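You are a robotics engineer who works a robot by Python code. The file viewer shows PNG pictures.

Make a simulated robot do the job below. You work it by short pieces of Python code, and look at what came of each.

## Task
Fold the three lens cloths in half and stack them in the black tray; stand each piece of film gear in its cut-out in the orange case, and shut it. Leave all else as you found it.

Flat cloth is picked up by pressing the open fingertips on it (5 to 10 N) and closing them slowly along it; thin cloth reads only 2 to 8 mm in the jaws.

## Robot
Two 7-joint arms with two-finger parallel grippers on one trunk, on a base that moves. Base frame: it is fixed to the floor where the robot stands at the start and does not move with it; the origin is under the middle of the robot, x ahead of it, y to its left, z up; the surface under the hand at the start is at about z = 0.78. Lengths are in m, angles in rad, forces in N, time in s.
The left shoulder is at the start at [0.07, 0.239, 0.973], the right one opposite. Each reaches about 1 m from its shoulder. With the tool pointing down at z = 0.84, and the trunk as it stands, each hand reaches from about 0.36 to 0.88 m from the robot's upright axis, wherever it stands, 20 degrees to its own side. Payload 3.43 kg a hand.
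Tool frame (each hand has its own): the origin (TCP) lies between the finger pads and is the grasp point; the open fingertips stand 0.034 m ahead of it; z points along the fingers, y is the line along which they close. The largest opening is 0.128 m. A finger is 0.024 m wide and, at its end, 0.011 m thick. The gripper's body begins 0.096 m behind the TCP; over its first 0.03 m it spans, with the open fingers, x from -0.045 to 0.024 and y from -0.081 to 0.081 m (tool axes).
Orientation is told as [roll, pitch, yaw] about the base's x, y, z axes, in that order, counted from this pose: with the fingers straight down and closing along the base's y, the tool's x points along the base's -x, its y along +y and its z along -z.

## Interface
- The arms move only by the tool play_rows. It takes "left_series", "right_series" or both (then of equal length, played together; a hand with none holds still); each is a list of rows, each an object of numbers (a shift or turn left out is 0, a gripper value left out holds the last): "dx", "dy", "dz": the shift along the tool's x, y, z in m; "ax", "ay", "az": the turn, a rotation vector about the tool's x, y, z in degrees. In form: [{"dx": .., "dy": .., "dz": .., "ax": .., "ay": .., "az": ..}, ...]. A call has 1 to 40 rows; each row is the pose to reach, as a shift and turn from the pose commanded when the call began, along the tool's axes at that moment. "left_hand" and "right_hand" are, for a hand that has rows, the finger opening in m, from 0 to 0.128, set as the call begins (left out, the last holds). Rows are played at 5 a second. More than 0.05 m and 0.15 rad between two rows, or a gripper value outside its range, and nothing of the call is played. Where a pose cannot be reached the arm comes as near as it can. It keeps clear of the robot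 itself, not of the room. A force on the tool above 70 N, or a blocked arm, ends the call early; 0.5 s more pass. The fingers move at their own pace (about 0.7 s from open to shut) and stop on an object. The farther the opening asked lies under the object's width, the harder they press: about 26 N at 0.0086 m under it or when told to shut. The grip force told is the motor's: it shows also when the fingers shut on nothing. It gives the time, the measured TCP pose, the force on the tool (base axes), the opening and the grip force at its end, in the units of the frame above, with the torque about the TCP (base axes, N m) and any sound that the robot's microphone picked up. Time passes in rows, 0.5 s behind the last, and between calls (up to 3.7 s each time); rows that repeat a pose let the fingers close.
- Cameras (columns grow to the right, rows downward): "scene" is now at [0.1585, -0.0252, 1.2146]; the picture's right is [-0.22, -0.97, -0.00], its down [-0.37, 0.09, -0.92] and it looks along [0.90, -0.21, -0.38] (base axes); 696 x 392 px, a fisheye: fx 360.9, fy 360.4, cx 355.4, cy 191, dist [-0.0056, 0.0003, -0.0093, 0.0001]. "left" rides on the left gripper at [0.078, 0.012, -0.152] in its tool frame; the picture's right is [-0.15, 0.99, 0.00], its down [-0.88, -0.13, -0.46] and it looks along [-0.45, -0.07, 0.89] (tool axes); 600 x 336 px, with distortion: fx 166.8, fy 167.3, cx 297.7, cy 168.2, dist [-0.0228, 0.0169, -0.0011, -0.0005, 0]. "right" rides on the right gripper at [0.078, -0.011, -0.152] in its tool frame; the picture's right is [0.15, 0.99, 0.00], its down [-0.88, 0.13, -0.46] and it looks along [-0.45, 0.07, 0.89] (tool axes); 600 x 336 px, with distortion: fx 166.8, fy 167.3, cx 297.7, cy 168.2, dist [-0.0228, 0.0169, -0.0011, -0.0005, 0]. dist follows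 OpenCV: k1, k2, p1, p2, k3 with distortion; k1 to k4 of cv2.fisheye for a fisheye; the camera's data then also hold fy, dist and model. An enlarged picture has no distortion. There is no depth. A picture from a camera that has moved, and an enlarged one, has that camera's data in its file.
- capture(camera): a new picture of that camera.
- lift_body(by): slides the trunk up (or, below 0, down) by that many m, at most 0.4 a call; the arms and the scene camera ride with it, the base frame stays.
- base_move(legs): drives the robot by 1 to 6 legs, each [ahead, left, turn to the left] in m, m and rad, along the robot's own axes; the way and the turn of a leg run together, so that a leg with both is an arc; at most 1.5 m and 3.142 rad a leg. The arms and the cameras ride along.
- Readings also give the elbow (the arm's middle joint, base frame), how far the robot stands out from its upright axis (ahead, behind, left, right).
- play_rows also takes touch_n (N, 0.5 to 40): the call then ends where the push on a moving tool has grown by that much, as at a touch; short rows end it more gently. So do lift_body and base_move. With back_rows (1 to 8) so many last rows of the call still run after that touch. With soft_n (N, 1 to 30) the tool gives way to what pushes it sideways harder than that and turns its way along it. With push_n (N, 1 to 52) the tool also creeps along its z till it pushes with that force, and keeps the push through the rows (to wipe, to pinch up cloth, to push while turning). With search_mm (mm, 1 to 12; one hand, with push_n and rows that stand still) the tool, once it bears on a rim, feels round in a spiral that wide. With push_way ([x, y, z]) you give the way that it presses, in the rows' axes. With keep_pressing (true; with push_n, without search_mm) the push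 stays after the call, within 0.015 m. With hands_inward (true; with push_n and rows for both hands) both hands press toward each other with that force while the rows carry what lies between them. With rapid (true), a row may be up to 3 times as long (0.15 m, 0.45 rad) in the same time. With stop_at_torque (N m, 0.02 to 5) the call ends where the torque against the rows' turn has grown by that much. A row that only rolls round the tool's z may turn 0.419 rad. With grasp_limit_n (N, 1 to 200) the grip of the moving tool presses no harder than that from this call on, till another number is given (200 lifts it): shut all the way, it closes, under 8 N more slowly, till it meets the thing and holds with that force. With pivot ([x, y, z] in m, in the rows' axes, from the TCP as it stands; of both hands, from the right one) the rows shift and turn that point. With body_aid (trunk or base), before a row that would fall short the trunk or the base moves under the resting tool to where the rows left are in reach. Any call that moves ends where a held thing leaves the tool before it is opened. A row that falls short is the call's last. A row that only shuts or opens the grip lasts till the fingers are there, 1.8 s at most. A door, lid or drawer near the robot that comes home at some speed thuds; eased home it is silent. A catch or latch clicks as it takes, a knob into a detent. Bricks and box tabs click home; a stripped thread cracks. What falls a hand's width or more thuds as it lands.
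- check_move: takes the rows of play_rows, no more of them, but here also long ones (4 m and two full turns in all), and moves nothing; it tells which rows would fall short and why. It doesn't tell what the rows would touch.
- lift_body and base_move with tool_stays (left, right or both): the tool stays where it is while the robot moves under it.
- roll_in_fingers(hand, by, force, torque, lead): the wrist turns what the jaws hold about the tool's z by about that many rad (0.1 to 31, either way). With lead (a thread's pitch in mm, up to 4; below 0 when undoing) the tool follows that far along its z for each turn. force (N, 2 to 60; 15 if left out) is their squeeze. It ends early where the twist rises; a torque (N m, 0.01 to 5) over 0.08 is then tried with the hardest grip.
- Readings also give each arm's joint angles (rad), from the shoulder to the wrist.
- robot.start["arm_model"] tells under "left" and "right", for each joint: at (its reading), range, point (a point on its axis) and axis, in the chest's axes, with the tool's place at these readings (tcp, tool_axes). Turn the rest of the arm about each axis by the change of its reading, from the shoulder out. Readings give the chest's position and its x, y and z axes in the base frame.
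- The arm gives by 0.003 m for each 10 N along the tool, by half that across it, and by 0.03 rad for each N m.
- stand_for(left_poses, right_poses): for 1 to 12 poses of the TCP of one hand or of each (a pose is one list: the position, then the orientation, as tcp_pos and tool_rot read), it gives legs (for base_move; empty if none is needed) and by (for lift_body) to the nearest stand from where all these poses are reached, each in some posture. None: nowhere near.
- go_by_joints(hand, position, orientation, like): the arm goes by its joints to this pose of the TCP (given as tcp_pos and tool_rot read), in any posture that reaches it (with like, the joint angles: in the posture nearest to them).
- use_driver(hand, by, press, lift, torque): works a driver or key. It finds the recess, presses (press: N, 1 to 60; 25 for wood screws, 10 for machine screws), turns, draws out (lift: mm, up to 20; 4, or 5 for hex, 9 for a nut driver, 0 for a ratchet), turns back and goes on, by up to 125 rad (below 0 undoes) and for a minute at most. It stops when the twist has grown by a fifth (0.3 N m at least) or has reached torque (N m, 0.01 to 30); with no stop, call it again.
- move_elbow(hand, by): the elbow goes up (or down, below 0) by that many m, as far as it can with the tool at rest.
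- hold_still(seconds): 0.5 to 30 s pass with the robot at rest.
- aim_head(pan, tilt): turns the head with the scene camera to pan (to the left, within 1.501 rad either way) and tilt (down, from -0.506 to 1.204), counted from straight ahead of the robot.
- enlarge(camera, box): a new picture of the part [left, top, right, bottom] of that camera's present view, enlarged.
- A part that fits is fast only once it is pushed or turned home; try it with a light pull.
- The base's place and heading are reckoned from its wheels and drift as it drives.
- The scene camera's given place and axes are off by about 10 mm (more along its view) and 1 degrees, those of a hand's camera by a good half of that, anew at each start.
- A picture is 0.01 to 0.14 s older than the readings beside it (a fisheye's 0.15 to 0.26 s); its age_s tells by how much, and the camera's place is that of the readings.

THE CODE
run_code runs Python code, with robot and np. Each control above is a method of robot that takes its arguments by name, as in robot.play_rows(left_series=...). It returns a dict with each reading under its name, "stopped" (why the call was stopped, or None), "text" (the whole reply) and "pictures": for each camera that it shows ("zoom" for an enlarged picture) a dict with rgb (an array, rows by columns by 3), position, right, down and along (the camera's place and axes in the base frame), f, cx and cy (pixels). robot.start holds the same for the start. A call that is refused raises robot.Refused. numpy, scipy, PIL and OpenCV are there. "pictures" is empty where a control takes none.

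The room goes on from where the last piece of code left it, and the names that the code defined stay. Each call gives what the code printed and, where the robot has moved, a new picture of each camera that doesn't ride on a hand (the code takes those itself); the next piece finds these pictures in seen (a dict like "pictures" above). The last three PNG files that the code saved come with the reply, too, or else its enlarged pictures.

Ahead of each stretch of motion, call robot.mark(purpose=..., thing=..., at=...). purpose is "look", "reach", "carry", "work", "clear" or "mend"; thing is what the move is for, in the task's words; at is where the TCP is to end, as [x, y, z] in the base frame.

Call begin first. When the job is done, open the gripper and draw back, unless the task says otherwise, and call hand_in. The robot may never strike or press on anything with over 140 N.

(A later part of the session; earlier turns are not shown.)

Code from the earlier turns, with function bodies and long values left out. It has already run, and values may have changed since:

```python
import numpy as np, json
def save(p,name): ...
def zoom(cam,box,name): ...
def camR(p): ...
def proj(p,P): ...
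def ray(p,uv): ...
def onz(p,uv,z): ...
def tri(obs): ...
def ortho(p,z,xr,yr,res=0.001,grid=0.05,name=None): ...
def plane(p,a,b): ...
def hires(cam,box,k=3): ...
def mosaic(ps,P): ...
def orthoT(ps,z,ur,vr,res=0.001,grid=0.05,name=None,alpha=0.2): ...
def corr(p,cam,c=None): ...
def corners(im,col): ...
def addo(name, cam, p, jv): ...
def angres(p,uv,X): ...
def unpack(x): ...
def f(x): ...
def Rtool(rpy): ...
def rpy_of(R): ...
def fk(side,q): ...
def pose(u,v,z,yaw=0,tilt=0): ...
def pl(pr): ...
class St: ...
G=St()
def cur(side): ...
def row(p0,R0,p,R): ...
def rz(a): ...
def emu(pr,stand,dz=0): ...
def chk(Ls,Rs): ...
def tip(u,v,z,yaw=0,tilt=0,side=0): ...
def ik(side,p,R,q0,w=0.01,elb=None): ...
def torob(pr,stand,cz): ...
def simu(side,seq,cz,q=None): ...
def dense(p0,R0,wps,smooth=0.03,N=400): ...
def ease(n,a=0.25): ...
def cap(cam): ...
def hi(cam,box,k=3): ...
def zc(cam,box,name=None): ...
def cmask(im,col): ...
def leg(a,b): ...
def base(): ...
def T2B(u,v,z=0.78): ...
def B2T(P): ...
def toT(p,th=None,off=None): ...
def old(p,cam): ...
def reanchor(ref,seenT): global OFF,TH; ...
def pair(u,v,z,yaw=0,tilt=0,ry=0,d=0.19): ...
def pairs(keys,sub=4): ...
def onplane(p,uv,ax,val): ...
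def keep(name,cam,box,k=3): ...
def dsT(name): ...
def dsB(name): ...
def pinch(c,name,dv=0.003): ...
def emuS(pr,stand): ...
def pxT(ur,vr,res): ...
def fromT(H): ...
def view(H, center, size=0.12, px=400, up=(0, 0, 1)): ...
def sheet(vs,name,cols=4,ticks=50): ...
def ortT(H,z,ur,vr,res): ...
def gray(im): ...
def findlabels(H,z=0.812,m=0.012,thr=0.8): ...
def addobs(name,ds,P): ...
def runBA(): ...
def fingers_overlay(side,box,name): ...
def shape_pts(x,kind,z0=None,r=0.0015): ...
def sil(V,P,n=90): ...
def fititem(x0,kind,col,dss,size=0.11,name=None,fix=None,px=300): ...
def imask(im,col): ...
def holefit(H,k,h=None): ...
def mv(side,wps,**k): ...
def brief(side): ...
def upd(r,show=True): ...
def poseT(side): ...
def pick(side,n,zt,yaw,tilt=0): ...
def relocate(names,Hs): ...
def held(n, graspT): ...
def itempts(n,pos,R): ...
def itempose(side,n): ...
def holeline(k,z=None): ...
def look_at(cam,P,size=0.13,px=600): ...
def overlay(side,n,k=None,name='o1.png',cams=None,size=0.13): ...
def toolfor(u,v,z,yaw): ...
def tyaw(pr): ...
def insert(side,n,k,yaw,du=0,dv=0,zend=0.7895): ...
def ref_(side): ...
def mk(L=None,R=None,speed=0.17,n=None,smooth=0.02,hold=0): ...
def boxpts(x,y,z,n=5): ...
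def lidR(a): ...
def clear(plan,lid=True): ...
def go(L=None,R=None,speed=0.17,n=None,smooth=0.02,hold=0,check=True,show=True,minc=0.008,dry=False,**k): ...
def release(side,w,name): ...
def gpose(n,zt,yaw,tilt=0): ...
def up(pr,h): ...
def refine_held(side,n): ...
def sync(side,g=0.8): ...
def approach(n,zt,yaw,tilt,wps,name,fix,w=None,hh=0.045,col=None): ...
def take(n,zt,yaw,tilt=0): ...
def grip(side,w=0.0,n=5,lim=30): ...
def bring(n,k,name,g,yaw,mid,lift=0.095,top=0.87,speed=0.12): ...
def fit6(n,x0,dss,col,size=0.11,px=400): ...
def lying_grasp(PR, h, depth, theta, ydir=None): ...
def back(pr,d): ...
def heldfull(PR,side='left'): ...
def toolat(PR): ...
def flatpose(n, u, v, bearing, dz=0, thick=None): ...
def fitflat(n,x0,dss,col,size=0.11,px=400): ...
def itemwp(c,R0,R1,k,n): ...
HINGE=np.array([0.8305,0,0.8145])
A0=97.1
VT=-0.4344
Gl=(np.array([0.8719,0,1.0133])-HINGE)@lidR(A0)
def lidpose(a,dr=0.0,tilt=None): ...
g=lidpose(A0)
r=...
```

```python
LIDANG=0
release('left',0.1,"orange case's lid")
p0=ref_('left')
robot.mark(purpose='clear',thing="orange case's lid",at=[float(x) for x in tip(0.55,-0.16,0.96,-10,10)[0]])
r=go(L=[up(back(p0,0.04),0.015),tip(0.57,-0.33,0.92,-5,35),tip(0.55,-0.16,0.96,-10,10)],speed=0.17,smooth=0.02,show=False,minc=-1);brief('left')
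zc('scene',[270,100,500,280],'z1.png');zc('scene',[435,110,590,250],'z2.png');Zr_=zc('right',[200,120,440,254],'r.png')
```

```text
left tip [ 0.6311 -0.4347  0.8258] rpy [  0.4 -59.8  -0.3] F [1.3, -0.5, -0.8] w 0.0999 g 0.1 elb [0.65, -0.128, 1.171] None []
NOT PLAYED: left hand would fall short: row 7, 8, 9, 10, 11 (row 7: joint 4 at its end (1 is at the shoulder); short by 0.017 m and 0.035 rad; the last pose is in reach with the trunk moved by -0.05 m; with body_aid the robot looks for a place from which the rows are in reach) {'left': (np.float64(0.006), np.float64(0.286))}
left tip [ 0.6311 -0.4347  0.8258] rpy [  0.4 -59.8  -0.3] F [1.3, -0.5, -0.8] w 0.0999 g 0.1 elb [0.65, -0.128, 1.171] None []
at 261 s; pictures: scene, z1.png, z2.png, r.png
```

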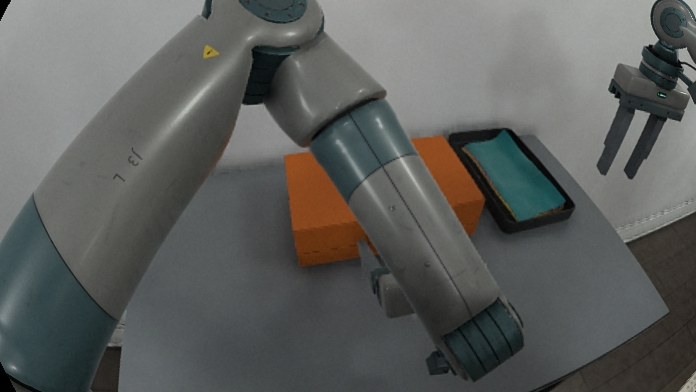

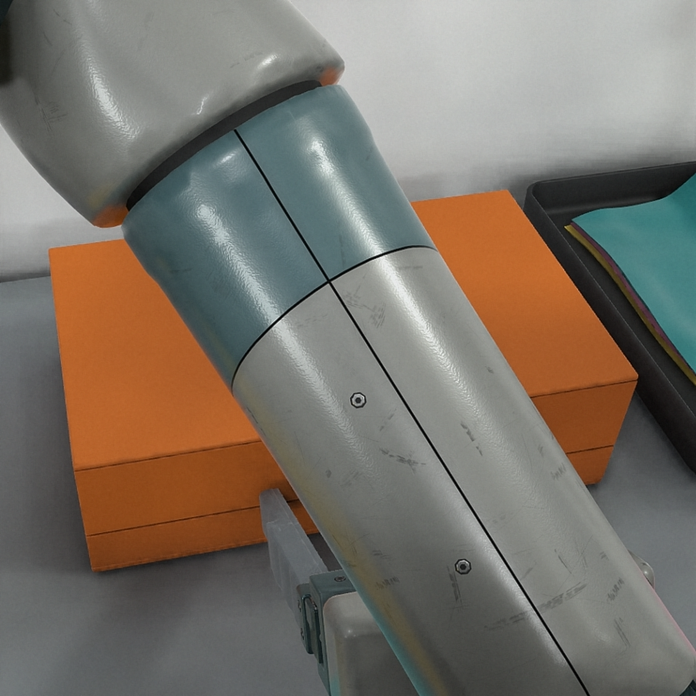

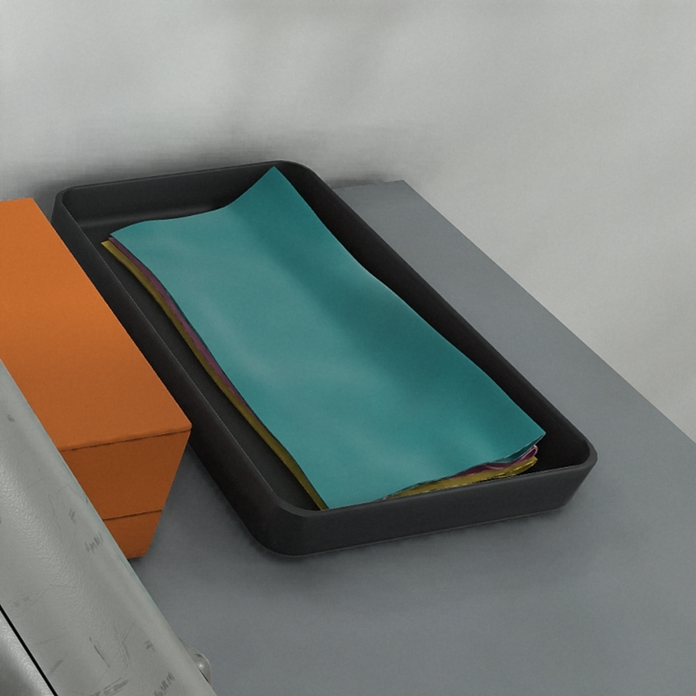

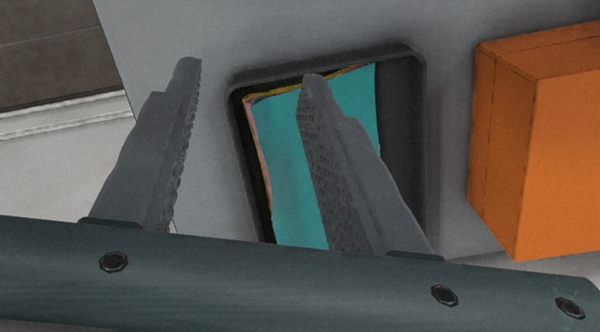

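```python
robot.mark(purpose='clear',thing="orange case's lid",at=[float(x) for x in tip(0.62,-0.16,0.97,-10,0)[0]])
r=go(L=[up(back(p0,0.03),0.012),tip(0.60,-0.42,0.91,0,30),tip(0.615,-0.30,0.96,-5,8),tip(0.62,-0.16,0.97,-10,0)],speed=0.17,smooth=0.015,show=False,minc=-1);brief('left')
zc('scene',[270,100,500,280],'z1.png');save(cap('right'),'r.png')
keep('Sv','scene',[130,110,670,330],3)
orthoT(dsB('Sv'),0.78,(0.3,1.0),(-1.0,0.1),name='o1.png');
```

```text
left tip [ 0.6202 -0.1593  0.9695] rpy [ -0.2   0.  -10.1] F [0.7, -0.1, -0.6] w 0.0999 g 0.1 elb [0.557, 0.308, 1.176] None []
at 265 s; pictures: scene, z1.png, r.png, o1.png
```

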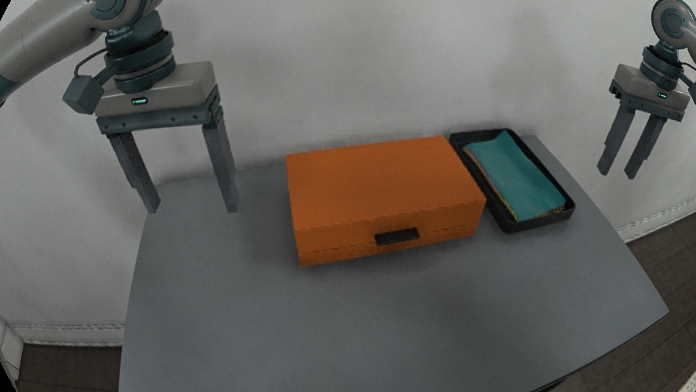

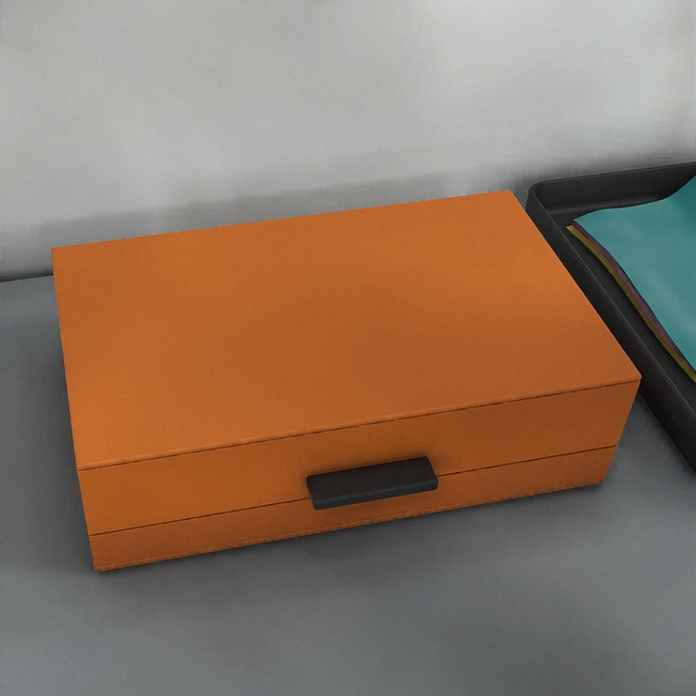

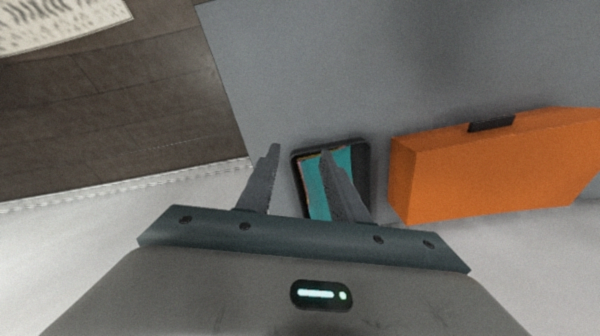

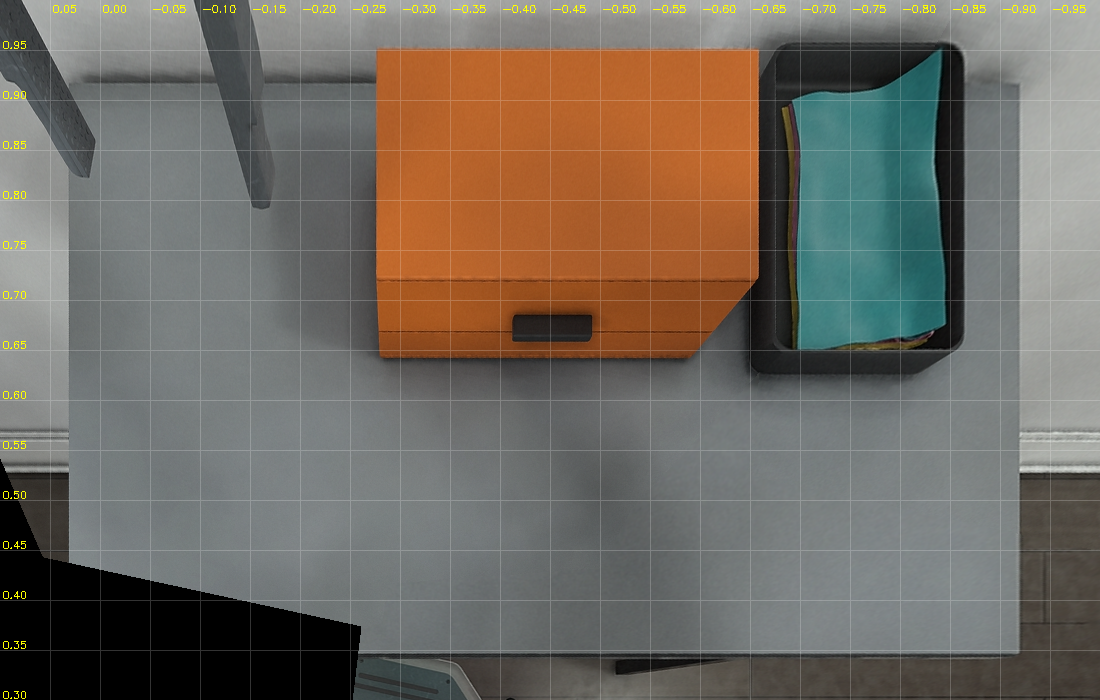

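Request:
hand_in()

```text
Handed in.
```

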